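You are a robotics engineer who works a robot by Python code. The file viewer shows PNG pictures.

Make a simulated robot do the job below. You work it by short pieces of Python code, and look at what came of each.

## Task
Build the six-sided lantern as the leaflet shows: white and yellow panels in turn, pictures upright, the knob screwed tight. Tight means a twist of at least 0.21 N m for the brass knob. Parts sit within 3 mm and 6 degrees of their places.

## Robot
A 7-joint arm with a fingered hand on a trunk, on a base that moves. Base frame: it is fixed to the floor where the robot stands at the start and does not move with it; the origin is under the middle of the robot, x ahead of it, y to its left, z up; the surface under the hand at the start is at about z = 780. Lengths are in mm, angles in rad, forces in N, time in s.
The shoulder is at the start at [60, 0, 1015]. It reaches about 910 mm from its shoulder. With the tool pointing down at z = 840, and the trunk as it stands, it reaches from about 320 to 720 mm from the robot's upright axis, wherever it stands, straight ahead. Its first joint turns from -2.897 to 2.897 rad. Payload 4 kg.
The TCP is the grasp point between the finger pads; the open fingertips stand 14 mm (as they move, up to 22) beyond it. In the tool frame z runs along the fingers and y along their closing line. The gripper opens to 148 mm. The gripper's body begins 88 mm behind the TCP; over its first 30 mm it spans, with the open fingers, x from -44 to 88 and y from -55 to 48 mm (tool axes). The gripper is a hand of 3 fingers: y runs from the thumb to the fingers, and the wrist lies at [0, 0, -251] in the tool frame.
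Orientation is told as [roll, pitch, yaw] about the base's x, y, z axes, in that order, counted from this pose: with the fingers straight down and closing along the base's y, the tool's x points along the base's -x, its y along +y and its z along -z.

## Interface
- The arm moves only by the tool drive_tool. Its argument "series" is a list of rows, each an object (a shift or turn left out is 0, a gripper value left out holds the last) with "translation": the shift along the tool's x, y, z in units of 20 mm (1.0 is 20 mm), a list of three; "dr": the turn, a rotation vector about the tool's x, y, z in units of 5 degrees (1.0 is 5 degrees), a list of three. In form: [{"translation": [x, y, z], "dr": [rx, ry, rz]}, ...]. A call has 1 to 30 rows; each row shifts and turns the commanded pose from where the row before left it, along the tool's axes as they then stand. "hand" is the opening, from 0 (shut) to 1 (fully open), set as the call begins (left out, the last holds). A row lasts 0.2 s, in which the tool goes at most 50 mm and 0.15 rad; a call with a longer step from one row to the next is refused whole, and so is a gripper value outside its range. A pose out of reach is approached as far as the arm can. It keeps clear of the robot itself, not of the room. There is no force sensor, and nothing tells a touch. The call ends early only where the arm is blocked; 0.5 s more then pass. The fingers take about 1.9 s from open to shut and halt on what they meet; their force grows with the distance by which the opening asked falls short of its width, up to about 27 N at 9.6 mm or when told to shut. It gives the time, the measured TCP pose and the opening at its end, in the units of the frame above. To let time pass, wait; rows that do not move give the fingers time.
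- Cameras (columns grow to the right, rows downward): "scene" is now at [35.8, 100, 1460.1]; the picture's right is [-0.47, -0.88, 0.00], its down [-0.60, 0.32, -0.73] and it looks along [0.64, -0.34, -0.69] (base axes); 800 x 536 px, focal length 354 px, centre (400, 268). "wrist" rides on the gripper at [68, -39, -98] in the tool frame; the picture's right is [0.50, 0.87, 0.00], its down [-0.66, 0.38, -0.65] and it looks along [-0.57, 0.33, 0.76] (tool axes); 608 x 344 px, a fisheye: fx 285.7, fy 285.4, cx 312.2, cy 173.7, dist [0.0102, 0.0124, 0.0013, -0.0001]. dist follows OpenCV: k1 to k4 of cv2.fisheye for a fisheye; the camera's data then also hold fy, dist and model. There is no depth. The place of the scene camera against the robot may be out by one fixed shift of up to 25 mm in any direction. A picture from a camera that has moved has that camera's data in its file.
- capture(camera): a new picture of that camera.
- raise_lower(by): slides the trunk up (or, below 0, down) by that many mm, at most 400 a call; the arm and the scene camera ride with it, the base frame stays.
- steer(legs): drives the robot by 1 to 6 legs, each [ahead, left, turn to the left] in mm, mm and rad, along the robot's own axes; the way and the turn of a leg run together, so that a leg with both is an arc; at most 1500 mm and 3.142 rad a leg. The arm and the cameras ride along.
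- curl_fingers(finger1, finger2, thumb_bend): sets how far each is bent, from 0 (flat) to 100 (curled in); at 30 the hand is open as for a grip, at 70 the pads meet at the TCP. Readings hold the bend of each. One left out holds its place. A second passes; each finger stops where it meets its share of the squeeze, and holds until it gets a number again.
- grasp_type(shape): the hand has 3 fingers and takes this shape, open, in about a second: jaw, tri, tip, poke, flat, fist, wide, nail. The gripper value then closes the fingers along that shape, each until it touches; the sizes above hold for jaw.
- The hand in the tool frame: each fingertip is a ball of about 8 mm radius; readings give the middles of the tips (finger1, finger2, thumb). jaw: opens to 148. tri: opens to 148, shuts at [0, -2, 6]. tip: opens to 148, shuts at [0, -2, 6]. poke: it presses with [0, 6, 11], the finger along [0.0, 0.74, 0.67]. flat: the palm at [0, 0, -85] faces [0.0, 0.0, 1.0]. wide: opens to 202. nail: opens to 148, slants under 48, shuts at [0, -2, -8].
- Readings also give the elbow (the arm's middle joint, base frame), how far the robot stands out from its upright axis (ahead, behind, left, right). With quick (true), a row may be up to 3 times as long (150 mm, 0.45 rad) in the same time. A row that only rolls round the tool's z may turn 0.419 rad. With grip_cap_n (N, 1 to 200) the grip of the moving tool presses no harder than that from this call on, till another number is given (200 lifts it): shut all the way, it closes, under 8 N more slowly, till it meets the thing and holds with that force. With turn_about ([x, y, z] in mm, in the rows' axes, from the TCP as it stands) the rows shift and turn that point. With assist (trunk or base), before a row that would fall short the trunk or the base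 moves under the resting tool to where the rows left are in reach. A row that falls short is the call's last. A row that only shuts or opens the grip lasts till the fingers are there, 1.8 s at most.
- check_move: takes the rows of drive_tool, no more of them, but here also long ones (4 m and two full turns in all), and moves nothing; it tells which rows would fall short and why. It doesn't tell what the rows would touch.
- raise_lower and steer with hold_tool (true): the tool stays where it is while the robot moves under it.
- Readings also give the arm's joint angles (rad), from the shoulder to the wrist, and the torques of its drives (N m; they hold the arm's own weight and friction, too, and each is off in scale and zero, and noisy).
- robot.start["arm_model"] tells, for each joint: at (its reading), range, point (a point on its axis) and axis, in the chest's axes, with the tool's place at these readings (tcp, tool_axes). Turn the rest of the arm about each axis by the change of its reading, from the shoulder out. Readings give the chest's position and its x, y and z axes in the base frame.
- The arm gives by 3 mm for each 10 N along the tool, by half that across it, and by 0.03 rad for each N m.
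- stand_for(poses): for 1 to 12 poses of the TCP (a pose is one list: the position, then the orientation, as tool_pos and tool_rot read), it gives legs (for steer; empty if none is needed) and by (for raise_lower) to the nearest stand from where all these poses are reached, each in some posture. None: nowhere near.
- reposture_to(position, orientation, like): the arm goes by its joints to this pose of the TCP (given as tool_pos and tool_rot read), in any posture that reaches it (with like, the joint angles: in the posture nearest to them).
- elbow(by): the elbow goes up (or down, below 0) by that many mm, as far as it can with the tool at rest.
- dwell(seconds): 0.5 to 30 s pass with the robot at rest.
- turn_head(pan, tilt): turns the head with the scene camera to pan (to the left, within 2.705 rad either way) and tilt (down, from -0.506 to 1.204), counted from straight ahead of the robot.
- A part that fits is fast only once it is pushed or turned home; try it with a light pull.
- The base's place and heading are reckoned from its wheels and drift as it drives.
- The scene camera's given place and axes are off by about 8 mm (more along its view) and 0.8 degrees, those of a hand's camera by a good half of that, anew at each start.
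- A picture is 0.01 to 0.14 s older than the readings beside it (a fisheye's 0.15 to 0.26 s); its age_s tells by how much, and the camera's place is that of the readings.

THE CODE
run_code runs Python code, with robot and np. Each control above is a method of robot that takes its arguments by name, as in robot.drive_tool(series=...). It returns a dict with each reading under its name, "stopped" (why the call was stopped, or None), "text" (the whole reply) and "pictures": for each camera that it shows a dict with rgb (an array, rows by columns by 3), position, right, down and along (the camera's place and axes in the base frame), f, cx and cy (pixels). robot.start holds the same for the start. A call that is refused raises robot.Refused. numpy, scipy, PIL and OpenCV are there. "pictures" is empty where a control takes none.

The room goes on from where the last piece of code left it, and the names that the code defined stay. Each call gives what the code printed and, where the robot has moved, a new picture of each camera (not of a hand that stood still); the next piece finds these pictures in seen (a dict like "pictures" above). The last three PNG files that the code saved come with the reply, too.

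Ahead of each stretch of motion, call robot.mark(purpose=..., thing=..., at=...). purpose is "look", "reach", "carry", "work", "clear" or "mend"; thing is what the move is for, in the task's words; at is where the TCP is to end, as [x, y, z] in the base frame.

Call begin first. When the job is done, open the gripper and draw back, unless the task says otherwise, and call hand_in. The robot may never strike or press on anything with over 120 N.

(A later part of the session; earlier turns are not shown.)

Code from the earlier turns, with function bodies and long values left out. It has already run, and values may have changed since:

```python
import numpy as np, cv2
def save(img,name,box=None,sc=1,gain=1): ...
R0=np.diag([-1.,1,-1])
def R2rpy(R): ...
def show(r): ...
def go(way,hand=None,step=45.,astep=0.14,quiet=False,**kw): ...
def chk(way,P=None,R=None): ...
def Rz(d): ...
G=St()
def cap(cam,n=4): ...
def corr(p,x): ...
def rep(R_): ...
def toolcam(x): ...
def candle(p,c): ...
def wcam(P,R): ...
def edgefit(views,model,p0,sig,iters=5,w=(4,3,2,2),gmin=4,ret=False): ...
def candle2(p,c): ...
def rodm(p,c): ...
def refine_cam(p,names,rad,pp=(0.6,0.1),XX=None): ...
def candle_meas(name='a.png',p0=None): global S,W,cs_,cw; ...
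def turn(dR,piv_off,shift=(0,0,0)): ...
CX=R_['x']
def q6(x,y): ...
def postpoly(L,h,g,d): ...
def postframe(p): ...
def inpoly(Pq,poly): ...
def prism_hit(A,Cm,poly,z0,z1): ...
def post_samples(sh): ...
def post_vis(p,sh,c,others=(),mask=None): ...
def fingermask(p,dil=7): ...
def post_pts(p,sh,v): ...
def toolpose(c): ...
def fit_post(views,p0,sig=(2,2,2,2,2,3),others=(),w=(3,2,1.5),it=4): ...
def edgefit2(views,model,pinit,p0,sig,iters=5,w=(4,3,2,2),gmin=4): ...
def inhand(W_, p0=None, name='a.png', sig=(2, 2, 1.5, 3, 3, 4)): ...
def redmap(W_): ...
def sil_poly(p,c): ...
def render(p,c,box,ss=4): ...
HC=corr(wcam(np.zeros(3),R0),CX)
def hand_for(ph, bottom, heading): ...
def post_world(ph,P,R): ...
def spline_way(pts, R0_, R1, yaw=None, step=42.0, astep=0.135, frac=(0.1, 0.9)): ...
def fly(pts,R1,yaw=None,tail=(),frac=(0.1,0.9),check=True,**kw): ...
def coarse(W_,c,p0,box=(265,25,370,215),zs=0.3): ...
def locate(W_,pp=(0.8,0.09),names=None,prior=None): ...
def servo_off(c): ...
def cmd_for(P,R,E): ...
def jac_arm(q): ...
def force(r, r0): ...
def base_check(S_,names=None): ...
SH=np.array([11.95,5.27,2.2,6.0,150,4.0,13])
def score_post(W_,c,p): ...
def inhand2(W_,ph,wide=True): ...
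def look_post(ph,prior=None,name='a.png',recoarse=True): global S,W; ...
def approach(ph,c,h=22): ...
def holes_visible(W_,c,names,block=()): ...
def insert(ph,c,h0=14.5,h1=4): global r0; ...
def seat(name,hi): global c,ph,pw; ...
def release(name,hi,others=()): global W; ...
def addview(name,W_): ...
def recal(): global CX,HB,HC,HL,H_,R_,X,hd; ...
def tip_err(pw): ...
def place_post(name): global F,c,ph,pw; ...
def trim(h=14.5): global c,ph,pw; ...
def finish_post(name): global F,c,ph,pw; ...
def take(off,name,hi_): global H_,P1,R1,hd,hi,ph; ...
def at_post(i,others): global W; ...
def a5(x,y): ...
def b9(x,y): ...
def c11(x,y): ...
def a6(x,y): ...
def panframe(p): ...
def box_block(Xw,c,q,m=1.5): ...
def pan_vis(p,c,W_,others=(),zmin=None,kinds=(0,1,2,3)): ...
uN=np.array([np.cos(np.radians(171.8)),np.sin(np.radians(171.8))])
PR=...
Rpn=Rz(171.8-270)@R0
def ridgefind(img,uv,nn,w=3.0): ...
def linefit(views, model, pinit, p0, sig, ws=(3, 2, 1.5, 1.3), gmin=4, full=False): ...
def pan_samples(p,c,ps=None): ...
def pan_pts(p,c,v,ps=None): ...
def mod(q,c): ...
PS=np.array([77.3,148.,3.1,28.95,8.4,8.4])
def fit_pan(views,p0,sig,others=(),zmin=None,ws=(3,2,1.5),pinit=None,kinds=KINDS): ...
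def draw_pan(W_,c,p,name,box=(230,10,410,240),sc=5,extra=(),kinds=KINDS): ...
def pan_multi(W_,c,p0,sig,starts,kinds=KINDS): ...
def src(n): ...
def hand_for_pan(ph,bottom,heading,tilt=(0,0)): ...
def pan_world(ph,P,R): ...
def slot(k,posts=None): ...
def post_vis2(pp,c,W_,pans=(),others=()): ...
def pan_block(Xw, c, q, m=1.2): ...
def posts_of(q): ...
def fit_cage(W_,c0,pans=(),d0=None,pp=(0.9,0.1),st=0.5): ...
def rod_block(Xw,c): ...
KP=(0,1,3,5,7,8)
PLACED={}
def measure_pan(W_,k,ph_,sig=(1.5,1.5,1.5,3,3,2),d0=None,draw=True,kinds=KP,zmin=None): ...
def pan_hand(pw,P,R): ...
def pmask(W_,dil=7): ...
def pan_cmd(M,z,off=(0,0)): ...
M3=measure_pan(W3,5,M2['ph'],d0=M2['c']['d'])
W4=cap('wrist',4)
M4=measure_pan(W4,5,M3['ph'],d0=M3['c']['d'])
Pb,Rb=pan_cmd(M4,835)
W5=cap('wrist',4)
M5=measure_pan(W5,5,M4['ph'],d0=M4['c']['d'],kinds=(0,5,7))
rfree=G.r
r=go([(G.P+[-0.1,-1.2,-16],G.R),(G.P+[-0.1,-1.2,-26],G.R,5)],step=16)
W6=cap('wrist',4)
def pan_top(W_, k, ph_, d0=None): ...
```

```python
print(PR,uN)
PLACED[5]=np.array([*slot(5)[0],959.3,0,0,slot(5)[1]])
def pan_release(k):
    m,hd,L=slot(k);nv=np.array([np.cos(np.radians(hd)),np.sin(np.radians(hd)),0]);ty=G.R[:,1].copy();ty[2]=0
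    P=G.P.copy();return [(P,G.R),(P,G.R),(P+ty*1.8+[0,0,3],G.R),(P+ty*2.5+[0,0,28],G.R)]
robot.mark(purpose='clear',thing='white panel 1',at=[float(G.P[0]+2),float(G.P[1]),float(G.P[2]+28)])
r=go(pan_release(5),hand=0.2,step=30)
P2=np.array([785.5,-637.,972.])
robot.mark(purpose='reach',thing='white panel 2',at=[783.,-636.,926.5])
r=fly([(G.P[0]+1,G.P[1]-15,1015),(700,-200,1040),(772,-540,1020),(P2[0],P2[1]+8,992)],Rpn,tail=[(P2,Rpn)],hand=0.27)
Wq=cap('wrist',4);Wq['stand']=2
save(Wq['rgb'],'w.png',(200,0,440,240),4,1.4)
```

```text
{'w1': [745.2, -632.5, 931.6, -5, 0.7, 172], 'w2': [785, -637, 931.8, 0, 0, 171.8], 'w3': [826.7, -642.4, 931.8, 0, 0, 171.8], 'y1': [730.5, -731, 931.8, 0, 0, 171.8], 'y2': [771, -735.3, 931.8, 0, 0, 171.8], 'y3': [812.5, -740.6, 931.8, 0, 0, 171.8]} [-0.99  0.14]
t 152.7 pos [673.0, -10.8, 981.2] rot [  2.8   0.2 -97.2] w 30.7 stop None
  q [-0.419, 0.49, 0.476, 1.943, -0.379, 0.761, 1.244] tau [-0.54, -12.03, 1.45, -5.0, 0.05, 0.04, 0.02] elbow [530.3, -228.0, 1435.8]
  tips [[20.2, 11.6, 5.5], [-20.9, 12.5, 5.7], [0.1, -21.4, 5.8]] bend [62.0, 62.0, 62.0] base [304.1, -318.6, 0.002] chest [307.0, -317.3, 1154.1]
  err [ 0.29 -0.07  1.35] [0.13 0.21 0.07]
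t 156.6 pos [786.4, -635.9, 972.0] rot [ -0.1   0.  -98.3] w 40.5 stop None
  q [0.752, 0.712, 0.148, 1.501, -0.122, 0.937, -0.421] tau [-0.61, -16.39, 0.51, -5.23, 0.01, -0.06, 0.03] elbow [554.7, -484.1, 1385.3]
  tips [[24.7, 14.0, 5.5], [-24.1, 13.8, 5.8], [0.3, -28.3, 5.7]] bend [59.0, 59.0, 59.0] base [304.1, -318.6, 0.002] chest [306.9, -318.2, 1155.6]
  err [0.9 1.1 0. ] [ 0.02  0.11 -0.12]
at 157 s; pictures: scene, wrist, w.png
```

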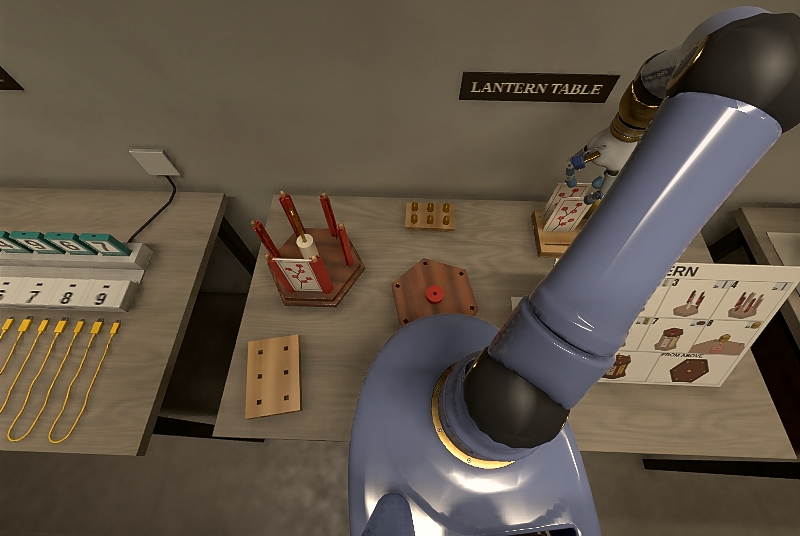

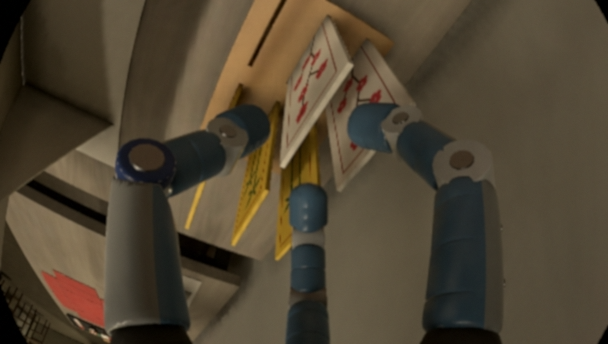

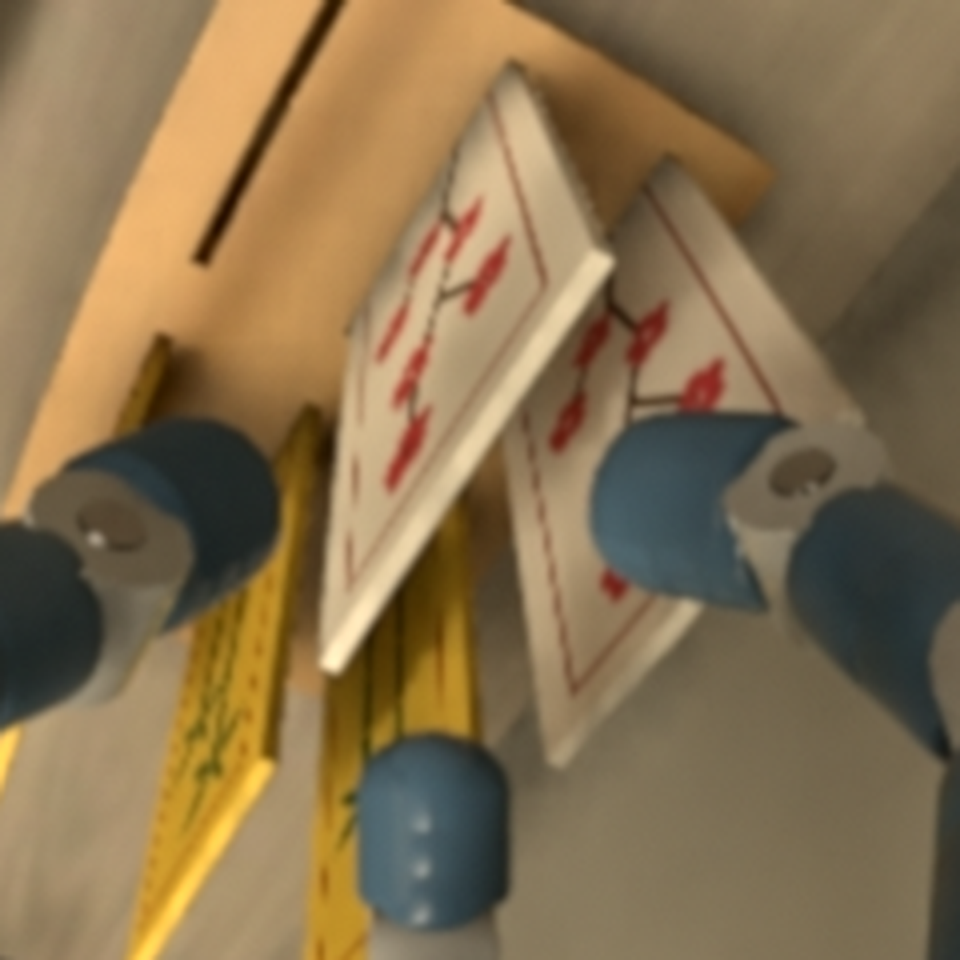

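```python
def pmask(W_,dil=7):
    im=cv2.GaussianBlur(np.asarray(W_['rgb'],np.float32),(0,0),1);m=((im[...,2]>im[...,0]*0.97)).astype(np.uint8)
    m=cv2.morphologyEx(m,cv2.MORPH_OPEN,np.ones((3,3),np.uint8))
    if W_.get('model')=='fisheye':
        if W_.get('open'): m[135:,95:200]=1;m[112:175,200:250]=1;m[104:155,378:425]=1;m[130:,400:510]=1;m[225:,285:330]=1
        else: m[135:,95:215]=1;m[132:190,200:298]=1;m[110:150,368:420]=1;m[130:,400:510]=1;m[215:,285:330]=1
    return cv2.dilate(m,np.ones((dil,dil),np.uint8))>0
def rack_fit(W_,name,others=()):
    W_['open']=True;c=corr(W_,CX);best=None;p0=np.array(PR[name],float)
    for d in ([0,0,0,0,0,0],[2,0,0,-4,0,0],[-2,0,0,0,0,0],[0,2.5,0,-3,0,0],[0,-2.5,0,-3,0,0]):
        try: o=fit_pan([(W_,c)],p0,[4,4,1,6,1.0,1.5],others,zmin=812,pinit=p0+d,kinds=(0,3,4,5,7,8))
        except Exception as ex: continue
        if best is None or o[3]-0.3*o[2]>best[3]-0.3*best[2]: best=o
    print(name,best[0].round(2),best[1].round(2),best[2:]);return best[0],c
pw2,cq=rack_fit(Wq,'w2');pw3,_=rack_fit(Wq,'w3',[pw2])
v=pan_vis(pw3,cq,Wq,[pw2],812,(0,3,4,5,7,8))
draw_pan(Wq,cq,pw2,'o.png',(260,0,440,200),5,[([a],(0,255,255)) for a in pan_pts(pw3,cq,v)[0]],kinds=(0,3,4,5,7,8))
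print(servo_off(cq)[0])
# reach of the slots
for k,yaws in ((1,(22.3,)),(3,(142.3,-217.7,-37.7)),(0,(-37.7,)),(2,(82.3,)),(4,(-157.7,))):
    m,hd,L=slot(k)
    for y in yaws:
        t=chk([(np.array([740,-400,1130.]),Rz(-98+(y+98)*0.34)@R0),(np.array([750,-200,1140.]),Rz(-98+(y+98)*0.67)@R0),(np.array([*m,1140.]),Rz(y)@R0),(np.array([*m,1040.]),Rz(y)@R0),(np.array([*m,952.]),Rz(y)@R0)])
        print(k,y,t[:300])
```

```text
w2 [ 787.83 -636.93  932.46   -5.02   -0.13  172.05] [0.14 0.23 0.59 0.35 0.61 0.13] (0.16, 0.78)
w3 [ 830.37 -643.69  930.6    -4.49   -0.13  171.36] [0.35 0.31 0.51 0.52 0.47 0.33] (0.12, 0.88)
[ 0.26 -0.48 -0.03]
1 22.3 every row is in reach
fingertips at the last pose, as now bent (base frame): [[751.0, -86.0, 946.0], [795.0, -68.0, 946.0], [789.0, -116.0, 946.0]]
3 142.3 every row is in reach
fingertips at the last pose, as now bent (base frame): [[807.0, 18.0, 946.0], [769.0, 47.0, 946.0], [814.0, 66.0, 946.0]]
3 -217.7 every row is in reach
fingertips at the last pose, as now bent (base frame): [[807.0, 18.0, 946.0], [769.0, 47.0, 946.0], [814.0, 66.0, 946.0]]
3 -37.7 every row is in reach
fingertips at the last pose, as now bent (base frame): [[787.0, 69.0, 946.0], [824.0, 40.0, 946.0], [780.0, 22.0, 946.0]]
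0 -37.7 every row is in reach
fingertips at the last pose, as now bent (base frame): [[691.0, -54.0, 946.0], [729.0, -83.0, 946.0], [684.0, -102.0, 946.0]]
2 82.3 every row is in reach
fingertips at the last pose, as now bent (base frame): [[809.0, -50.0, 946.0], [816.0, -3.0, 946.0], [854.0, -32.0, 946.0]]
4 -157.7 every row is in reach
fingertips at the last pose, as now bent (base frame): [[747.0, 50.0, 946.0], [703.0, 32.0, 946.0], [709.0, 80.0, 946.0]]
at 157 s; pictures: scene, wrist, o.png
```

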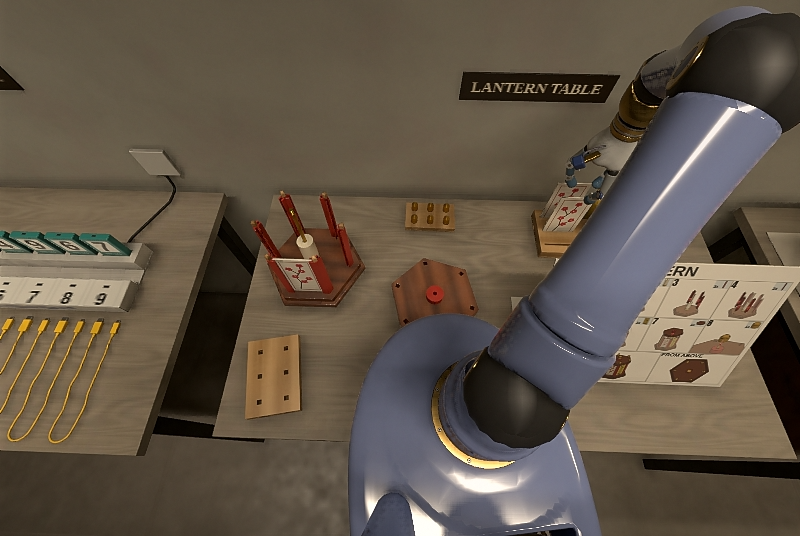

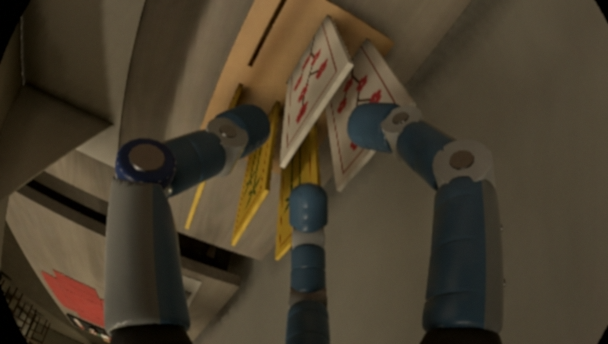

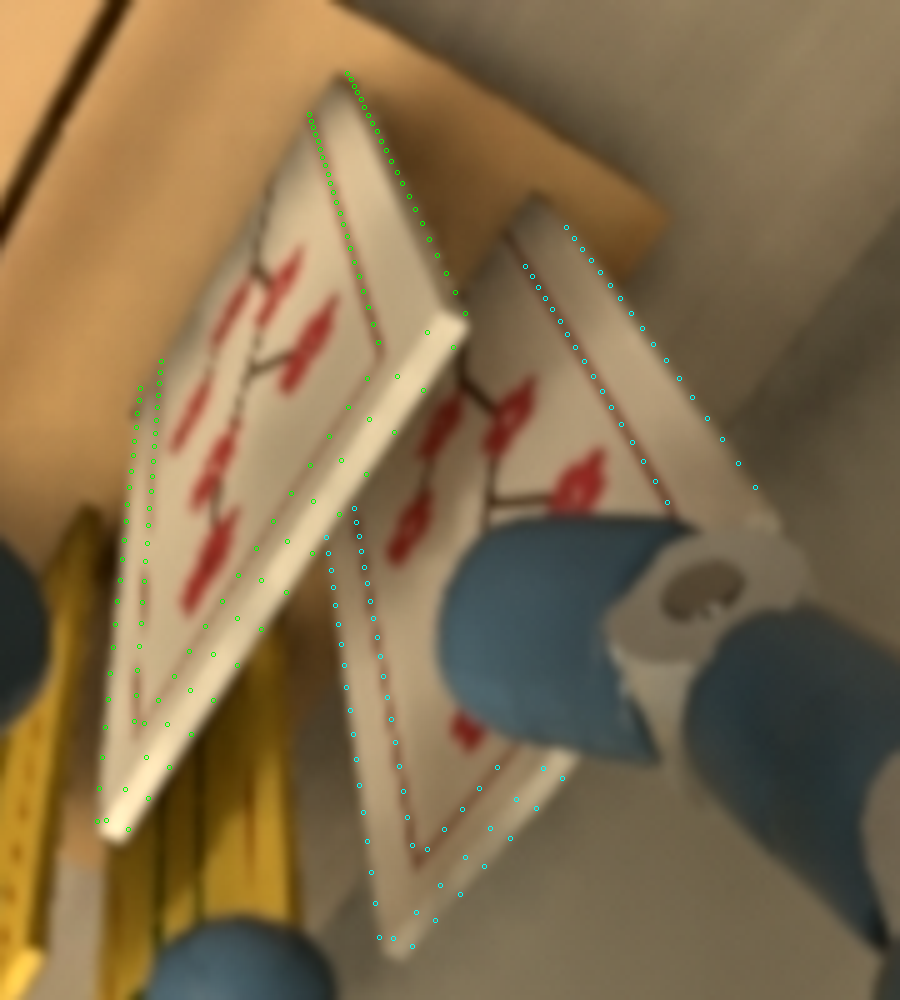

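```python
PR['w3']=[829.8,-643.3,931.8,-5,0,171.8]
BEND=63.
def pan_pick(pw,E,name):
    ty=Rpn[:,1];T=np.array([pw[0],pw[1],0.5*(pw[2]+932)-5.0])-2.4*ty-E
    robot.mark(purpose='reach',thing=name,at=[float(a) for a in T])
    r=go([(T+[0,0,22],Rpn),(T,Rpn)],step=24,grip_cap_n=6)
    r=robot.curl_fingers(finger1=BEND,finger2=BEND,thumb_bend=72);G.r=r;G.log.append(r)
    if r['bend'][2]<68.5 or r['gripper_width']>12: r=robot.dwell(seconds=0.8);G.r=r;G.log.append(r)
    show(r);return r
r=pan_pick(pw2,servo_off(cq)[0],'white panel 2')
Wg=cap('wrist',3)
def inhand(W_,p0,sig=(2.5,2,2,4,6,2),kinds=(0,3,5,7,8),starts=([0]*6,[0,0,0,0,3,0],[0,0,0,0,-3,0],[2,0,0,0,0,0],[-2,0,0,0,0,0])):
    o=pan_multi(W_,HC,np.array(p0,float),sig,[np.array(s,float) for s in starts],kinds);print('in hand',o[0].round(2),o[1].round(2),o[2:]);draw_pan(W_,HC,o[0],'o.png',kinds=kinds,sc=4);return o[0]
ph=inhand(Wg,[0,2.5,5,0,-5,-90])
```

```text
t 157.4 pos [784.1, -636.5, 929.4] rot [ -0.1   0.  -98.3] w 40.5 stop None
  q [0.745, 0.778, 0.136, 1.532, -0.129, 0.84, -0.415] tau [-0.29, -15.73, 0.55, -5.46, 0.03, -0.08, 0.02] elbow [562.6, -491.8, 1368.1]
  tips [[24.7, 14.0, 5.5], [-24.1, 13.8, 5.8], [0.3, -28.3, 5.7]] bend [59.0, 59.0, 59.0] base [304.1, -318.6, 0.002] chest [306.9, -318.2, 1155.6]
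  err [-1.09 -0.39  2.14] [ 0.02  0.11 -0.12]
t 159.5 pos [784.5, -636.8, 929.2] rot [ -0.1   0.  -98.3] w 10.9 stop None
  q [0.745, 0.78, 0.136, 1.532, -0.129, 0.84, -0.415] tau [-0.24, -16.5, 0.67, -5.22, 0.07, -0.01, -0.01] elbow [561.1, -493.7, 1366.5]
  tips [[18.7, 10.8, 6.3], [-18.9, 10.8, 6.0], [-0.1, -8.0, 4.8]] bend [63.0, 63.0, 69.0] base [304.1, -318.6, 0.002] chest [307.0, -318.3, 1155.6]
in hand [ -0.93   0.93   4.73   0.36  -2.07 -89.54] [0.25 0.22 0.58 0.5  0.41 0.16] (0.12, 0.77)
at 159 s; pictures: scene, wrist, o.png
```

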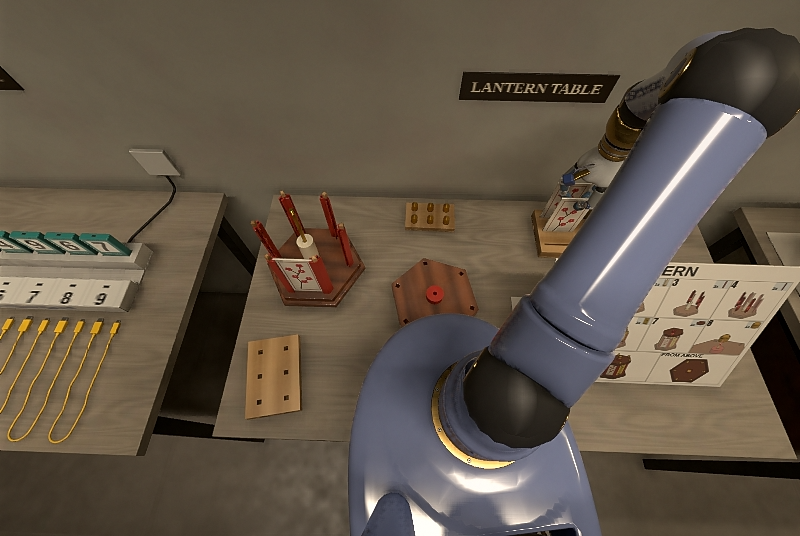

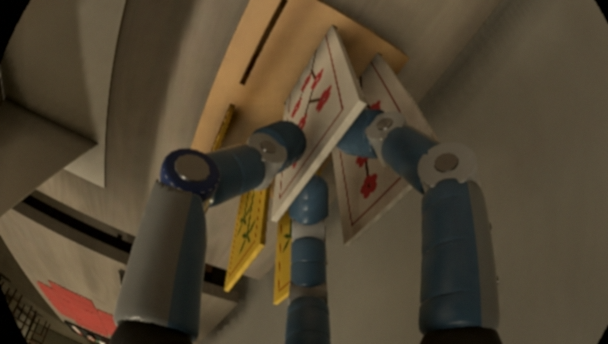

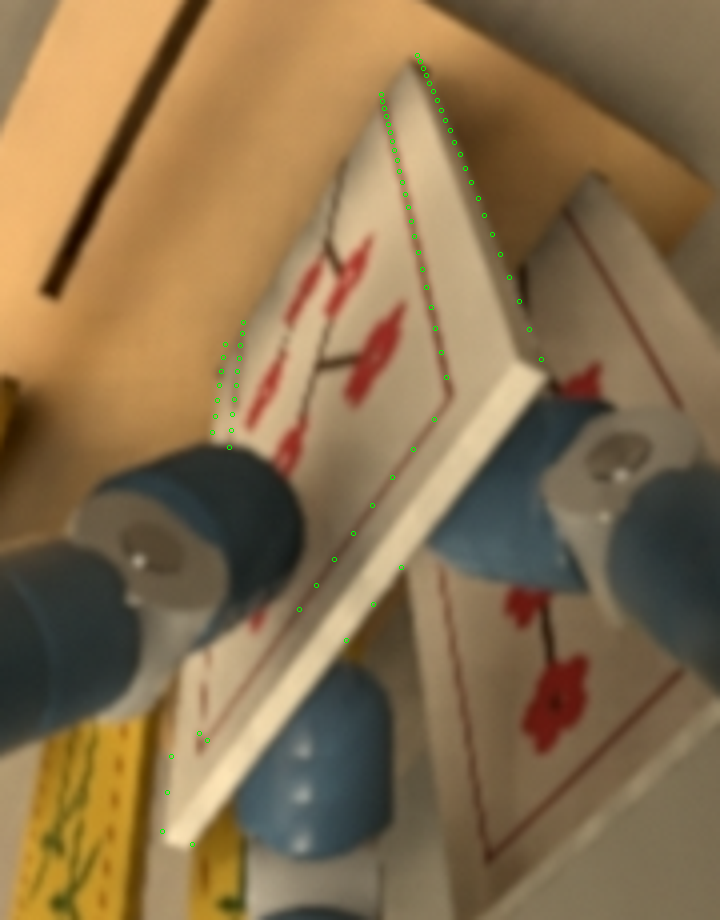

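```python
def pan_carry(k,ph_,yaw,name,via,frac=(0.25,0.88),zb=981):
    m,hd,L=slot(k);Ph,Rh=hand_for_pan(ph_,[*m,zb],hd);print(Ph,np.degrees(R2rpy(Rh)))
    robot.mark(purpose='carry',thing=name,at=[float(Ph[0]),float(Ph[1]),953.])
    P=G.P.copy();up=np.array([0.025,-0.004,1])
    r=go([(P+up*3,G.R),(P+up*9,G.R),(P+up*20,G.R),(P+up*40,G.R)],step=25,quiet=True);print(r['fingertips'],r['bend'])
    return Ph,Rh
Ph,Rh=pan_carry(1,[-0.9,2.3,4.7,0.3,-5.5,-90],120,'white panel 2',None)
Wg=cap('wrist',3);ph=inhand(Wg,[-0.9,2.3,4.7,0.3,-4,-90],kinds=KP)
```

```text
[ 780.18  -91.42 1124.22] [ 2.13  0.12 22.26]
[[18.2, 10.2, 6.6], [-17.7, 10.3, 5.4], [0.1, -6.1, 5.1]] [63.0, 63.0, 70.0]
in hand [ -0.9    2.06   3.92  -0.57  -4.6  -90.39] [0.24 0.22 0.57 0.26 0.18 0.13] (0.14, 0.78)
at 161 s; pictures: scene, wrist, o.png
```

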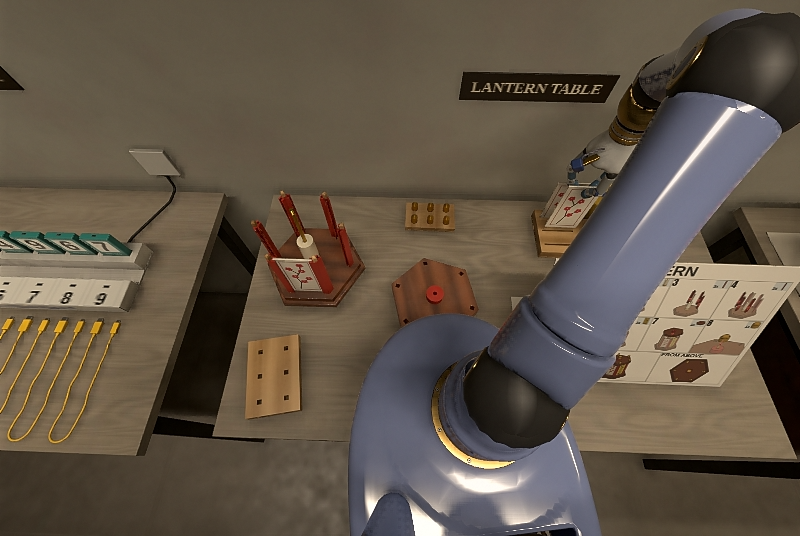

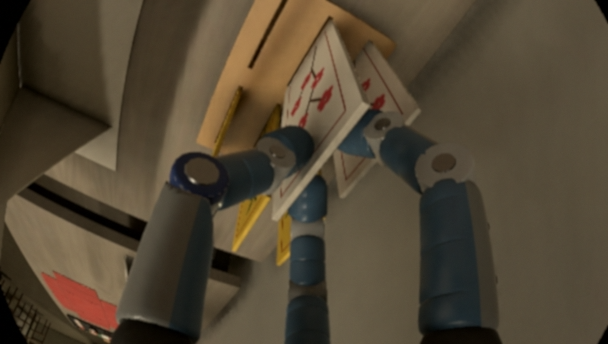

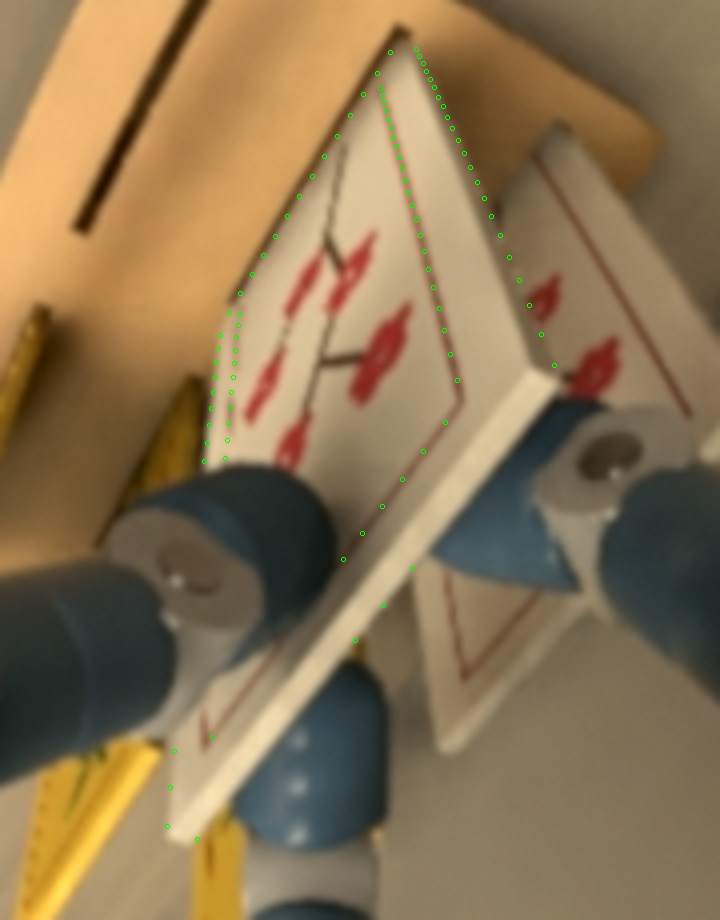

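```python
phg=ph.copy();phg[4]-=1.2
m,hd,L=slot(1);Ph,Rh=hand_for_pan(phg,[*m,979],hd)
r=fly([(786,-618,1015),(782,-450,1095),(780,-230,1141),(Ph[0],Ph[1]-12,1141)],Rh,tail=[(Ph+[0,0,10],Rh),(Ph,Rh)],frac=(0.2,0.9))
W1=cap('wrist',4);W1['stand']=2
M1=measure_pan(W1,1,phg);print(M1['E'][0])
```

```text
t 165.8 pos [780.3, -93.0, 1123.0] rot [ 2.6 -0.1 22.3] w 9.2 stop None
  q [0.094, 0.461, 0.773, 1.574, -0.29, 1.223, -1.237] tau [0.08, -12.17, 2.72, -5.67, 0.19, -0.12, -0.06] elbow [539.8, -309.1, 1443.4]
  tips [[18.2, 10.2, 6.6], [-17.7, 10.3, 5.4], [0.1, -6.1, 5.1]] bend [63.0, 63.0, 70.0] base [304.1, -318.6, 0.002] chest [306.9, -318.1, 1155.9]
  err [ 0.17 -1.8  -0.  ] [ 0.25  0.28 -0.29]
cam d [-0.27  0.17 -0.48  0.11  0.05 -0.01] sd [0.46 0.46 0.46] fit 0.23 0.66
 posts {1: [-0.2, 0.6, 0.1], 2: [-0.2, 0.3, -0.4]}
 panel in hand [ -0.6    2.16   3.91  -1.35  -5.4  -90.31] sd [0.14 0.28 0.49 0.18 0.24 0.12] 0.1 0.84
 bottom off: out -0.87 along -1.90 z 978.4  heading 0.01  tilt(out,along) -1.63 -0.98  span 89.92
[-1.04 -0.83 -0.65]
at 166 s; pictures: scene, wrist, o.png
```

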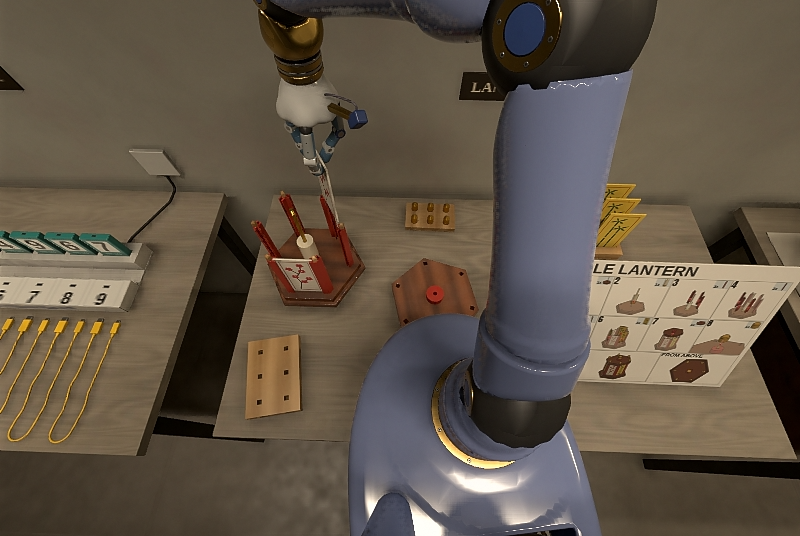

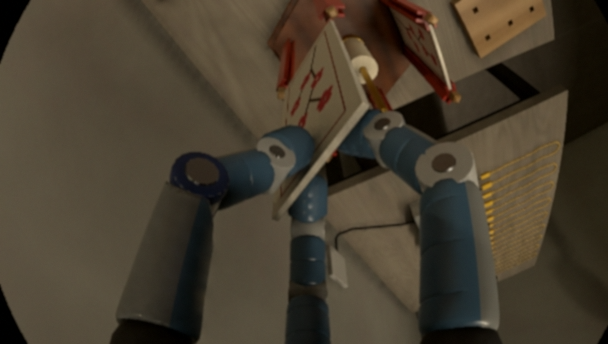

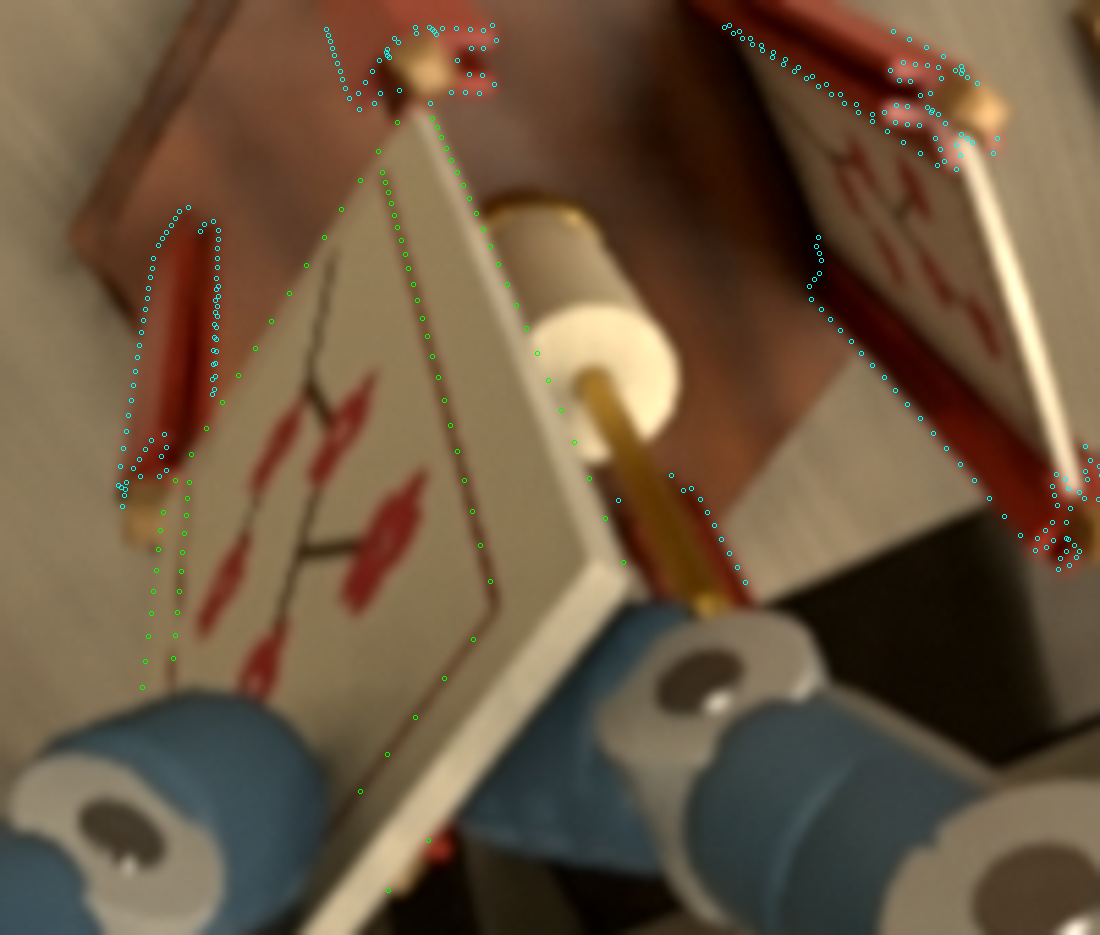

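```python
Pa,Ra=pan_cmd(M1,976);Pb,Rb=pan_cmd(M1,964.5);print(Pa-G.P,Pb-G.P)
r=go([(Pa,Ra),(Pb,Rb)],step=8)
W2=cap('wrist',4);W2['stand']=2
M2=measure_pan(W2,1,M1['ph'],d0=M1['c']['d']);print(M2['E'][0])
```

```text
[ 0.61  1.02 -2.33] [  0.61   1.02 -13.83]
t 166.6 pos [779.9, -90.6, 1109.0] rot [ 1.5 -0.5 22.4] w 9.2 stop None
  q [0.075, 0.469, 0.761, 1.599, -0.316, 1.19, -1.213] tau [-0.07, -12.62, 2.58, -5.75, 0.11, -0.06, -0.02] elbow [544.6, -304.5, 1446.9]
  tips [[18.2, 10.2, 6.6], [-17.7, 10.3, 5.4], [0.1, -6.1, 5.1]] bend [63.0, 63.0, 70.0] base [304.1, -318.6, 0.002] chest [307.2, -318.1, 1155.9]
  err [-0.84 -0.42 -0.17] [-0.14  0.03 -0.22]
cam d [-0.37 -0.53  0.75  0.06  0.09 -0.08] sd [0.45 0.45 0.41] fit 0.24 0.57
 posts {1: [-0.3, 0.1, 0.5], 2: [-0.2, -0.1, 0.1]}
 panel in hand [ -0.66   2.24   3.68  -1.28  -6.12 -90.37] sd [0.14 0.27 0.5  0.17 0.23 0.13] 0.15 0.84
 bottom off: out 1.39 along -0.44 z 966.8  heading -0.25  tilt(out,along) 1.98 -0.04  span 90.00
[-1.57 -0.92  1.91]
at 167 s; pictures: scene, wrist, o.png
```

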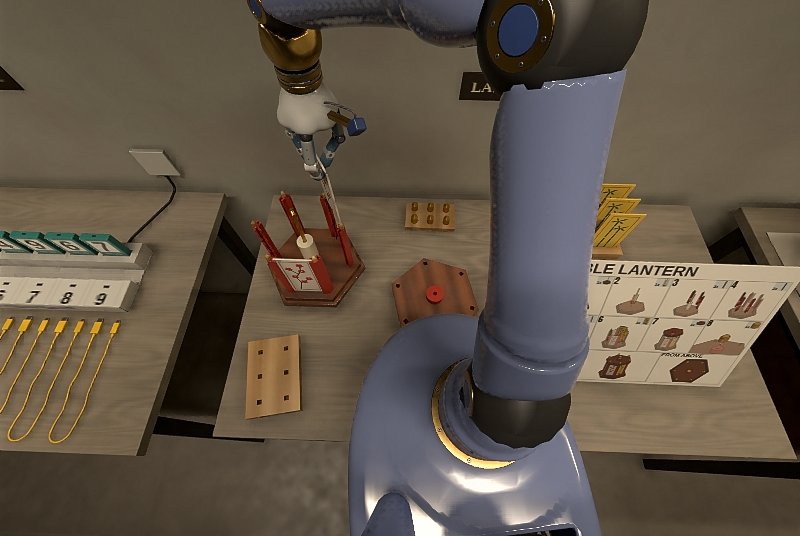

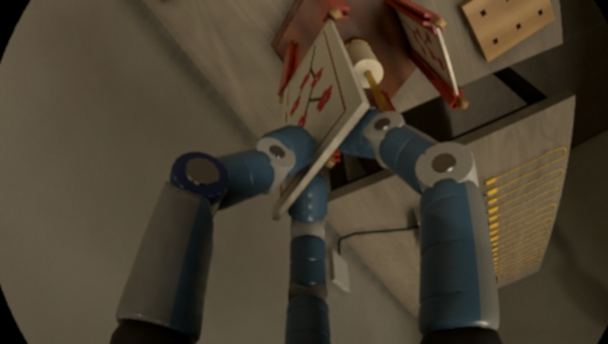

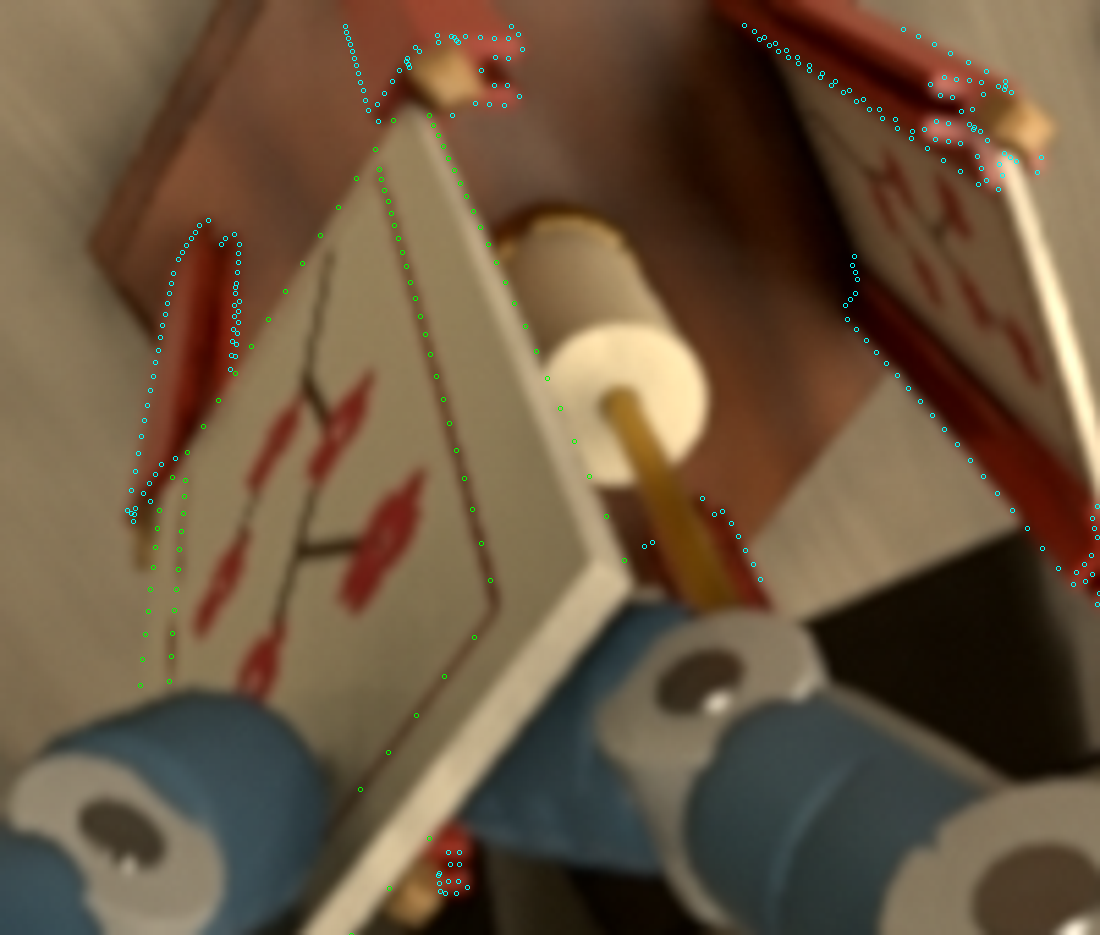

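```python
def pan_err(M): return M['pw'][:2]+M['pw'][3:5]-M['m'],M['pw'][2]-PS[1]
def pan_shift(M,z,g=0.85):
    e,zb=pan_err(M);return (G.P+np.r_[-g*e,z-zb],G.R)
r=go([pan_shift(M2,963.8)],step=8)
W3=cap('wrist',4);W3['stand']=2
M3=measure_pan(W3,1,M2['ph'],d0=M2['c']['d']);print(M3['E'][0])
```

```text
t 167.1 pos [781.2, -89.8, 1106.2] rot [ 1.5 -0.5 22.4] w 9.2 stop None
  q [0.07, 0.475, 0.759, 1.602, -0.319, 1.183, -1.21] tau [-0.26, -12.38, 2.46, -5.72, 0.05, -0.06, 0.0] elbow [544.9, -300.6, 1442.1]
  tips [[18.2, 10.2, 6.6], [-17.7, 10.3, 5.4], [0.1, -6.1, 5.1]] bend [63.0, 63.0, 70.0] base [304.1, -318.6, 0.002] chest [307.1, -318.0, 1155.9]
  err [ 0.56 -0.86  0.05] [-0.14  0.03 -0.22]
cam d [-0.25 -0.3   0.97  0.11  0.08 -0.14] sd [0.45 0.44 0.41] fit 0.22 0.62
 posts {1: [-0.2, 0.2, 0.5], 2: [0.1, -0.4, 0.9]}
 panel in hand [ -0.57   2.4    3.41  -1.3   -7.02 -90.36] sd [0.14 0.27 0.49 0.17 0.23 0.12] 0.15 0.88
 bottom off: out 1.41 along 0.24 z 963.9  heading 0.05  tilt(out,along) 2.61 -0.00  span 90.10
[-0.93 -1.61  2.3 ]
at 167 s; pictures: scene, wrist, o.png
```

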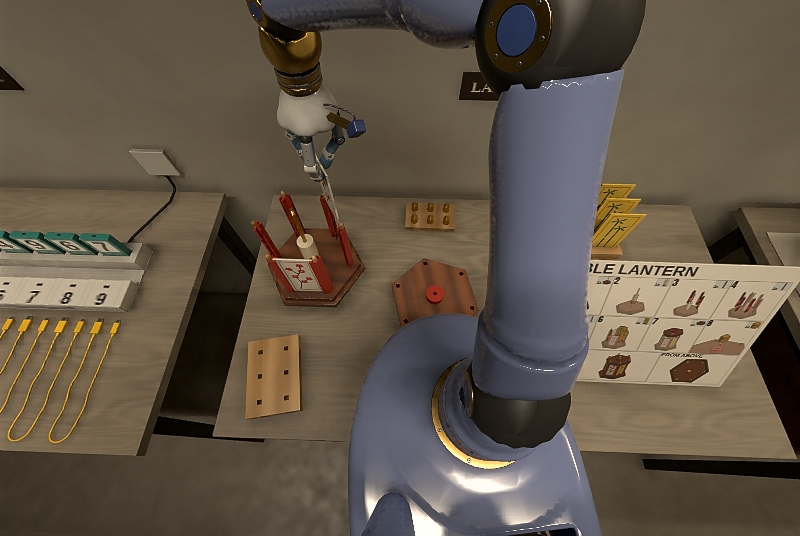

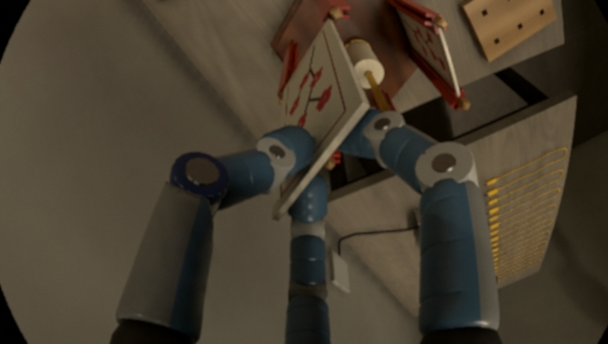

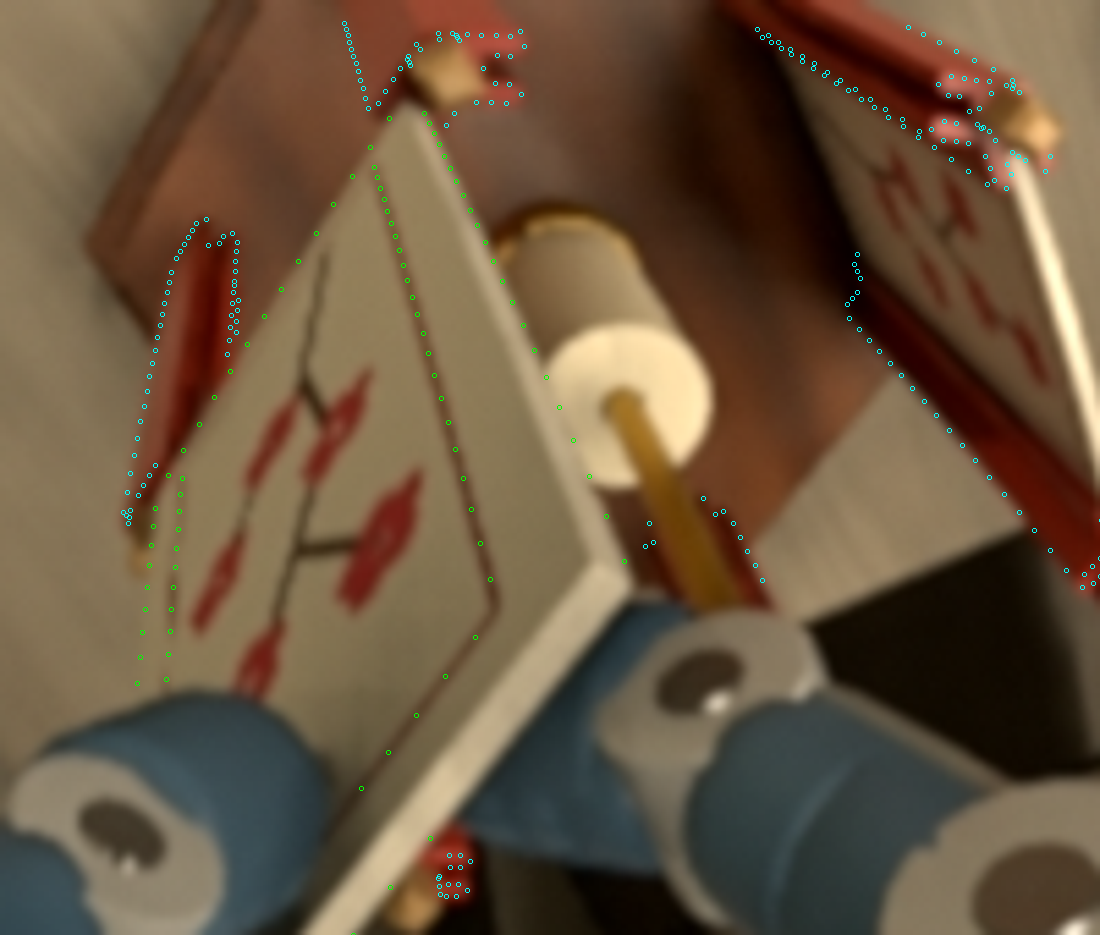

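```python
r=go([pan_shift(M3,963.3,1.0)],step=8)
W4=cap('wrist',4);W4['stand']=2
M4=measure_pan(W4,1,M3['ph'],d0=M3['c']['d']);print(M4['E'][0])
```

```text
t 167.6 pos [780.7, -88.5, 1105.0] rot [ 1.5 -0.5 22.4] w 9.2 stop None
  q [0.066, 0.478, 0.757, 1.602, -0.321, 1.182, -1.206] tau [-0.18, -11.94, 2.51, -5.76, 0.06, -0.08, 0.0] elbow [545.9, -303.7, 1438.9]
  tips [[18.2, 10.2, 6.6], [-17.7, 10.3, 5.4], [0.1, -6.1, 5.1]] bend [63.0, 63.0, 70.0] base [304.1, -318.6, 0.002] chest [307.1, -318.0, 1155.9]
  err [ 0.81 -0.78 -0.53] [-0.14  0.03 -0.22]
cam d [-0.03 -1.23  0.58  0.12  0.1  -0.13] sd [0.44 0.44 0.4 ] fit 0.19 0.59
 posts {1: [-0.2, 0.4, 0.2], 2: [-0.1, 0.1, -0.3]}
 panel in hand [ -0.66   2.27   3.73  -1.38  -6.03 -90.26] sd [0.14 0.27 0.49 0.17 0.22 0.13] 0.13 0.88
 bottom off: out -0.18 along 0.70 z 961.8  heading -0.08  tilt(out,along) 1.60 -0.08  span 89.95
[ 0.01 -1.62  0.44]
at 168 s; pictures: scene, wrist, o.png
```

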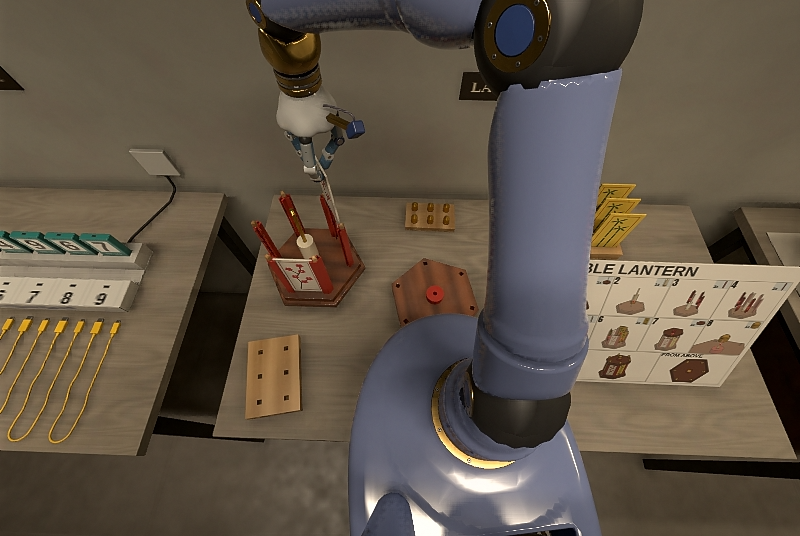

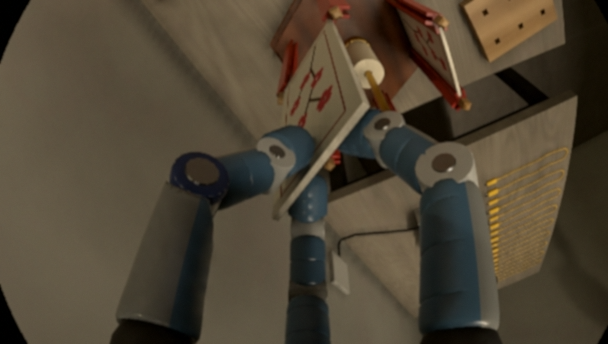

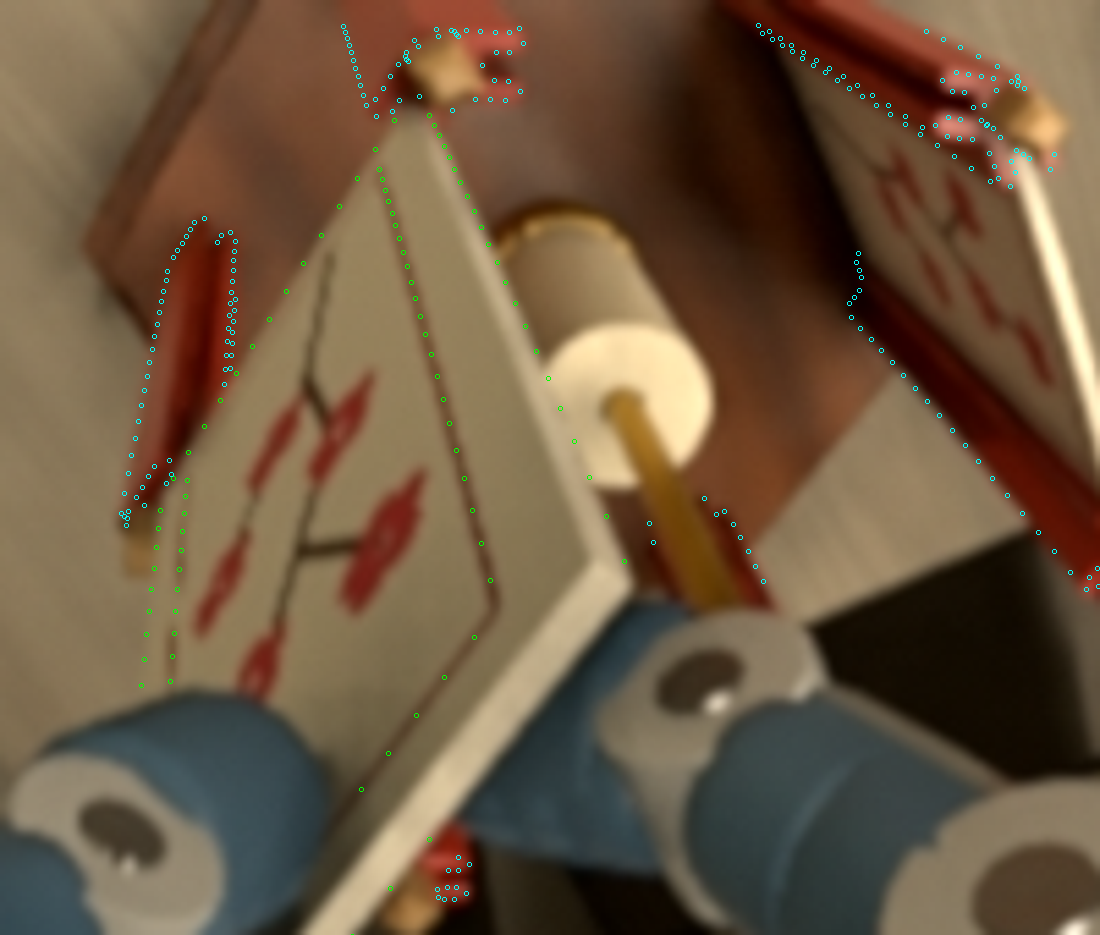

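```python
rfree=G.r
r=go([pan_shift(M4,953,0.5)],step=4.5);print(force(r,rfree))
W5=cap('wrist',4);W5['stand']=2
M5=measure_pan(W5,1,M4['ph'],d0=M4['c']['d']);print(M5['E'][0])
```

```text
t 168.4 pos [780.5, -87.9, 1095.9] rot [ 1.5 -0.5 22.4] w 9.2 stop None
  q [0.063, 0.485, 0.752, 1.62, -0.328, 1.157, -1.199] tau [-0.08, -12.55, 2.65, -5.69, 0.09, -0.05, 0.0] elbow [548.9, -302.9, 1439.9]
  tips [[18.2, 10.2, 6.6], [-17.7, 10.3, 5.4], [0.1, -6.1, 5.1]] bend [63.0, 63.0, 70.0] base [304.1, -318.6, 0.002] chest [307.0, -318.1, 1155.9]
  err [ 0.9   0.03 -0.87] [-0.14  0.03 -0.22]
[ 1.44  0.97 -1.75]
cam d [ 0.22 -0.87  0.35  0.13  0.1  -0.2 ] sd [0.43 0.43 0.38] fit 0.23 0.66
 posts {1: [-0.4, 0.1, 0.2], 2: [0.9, -0.3, 0.2]}
 panel in hand [ -0.67   2.32   3.84  -1.4   -7.46 -90.29] sd [0.14 0.27 0.49 0.17 0.23 0.13] 0.14 0.87
 bottom off: out 0.14 along 0.52 z 952.9  heading 0.20  tilt(out,along) 3.10 -0.11  span 91.07
[ 0.19 -0.78  0.19]
at 168 s; pictures: scene, wrist, o.png
```

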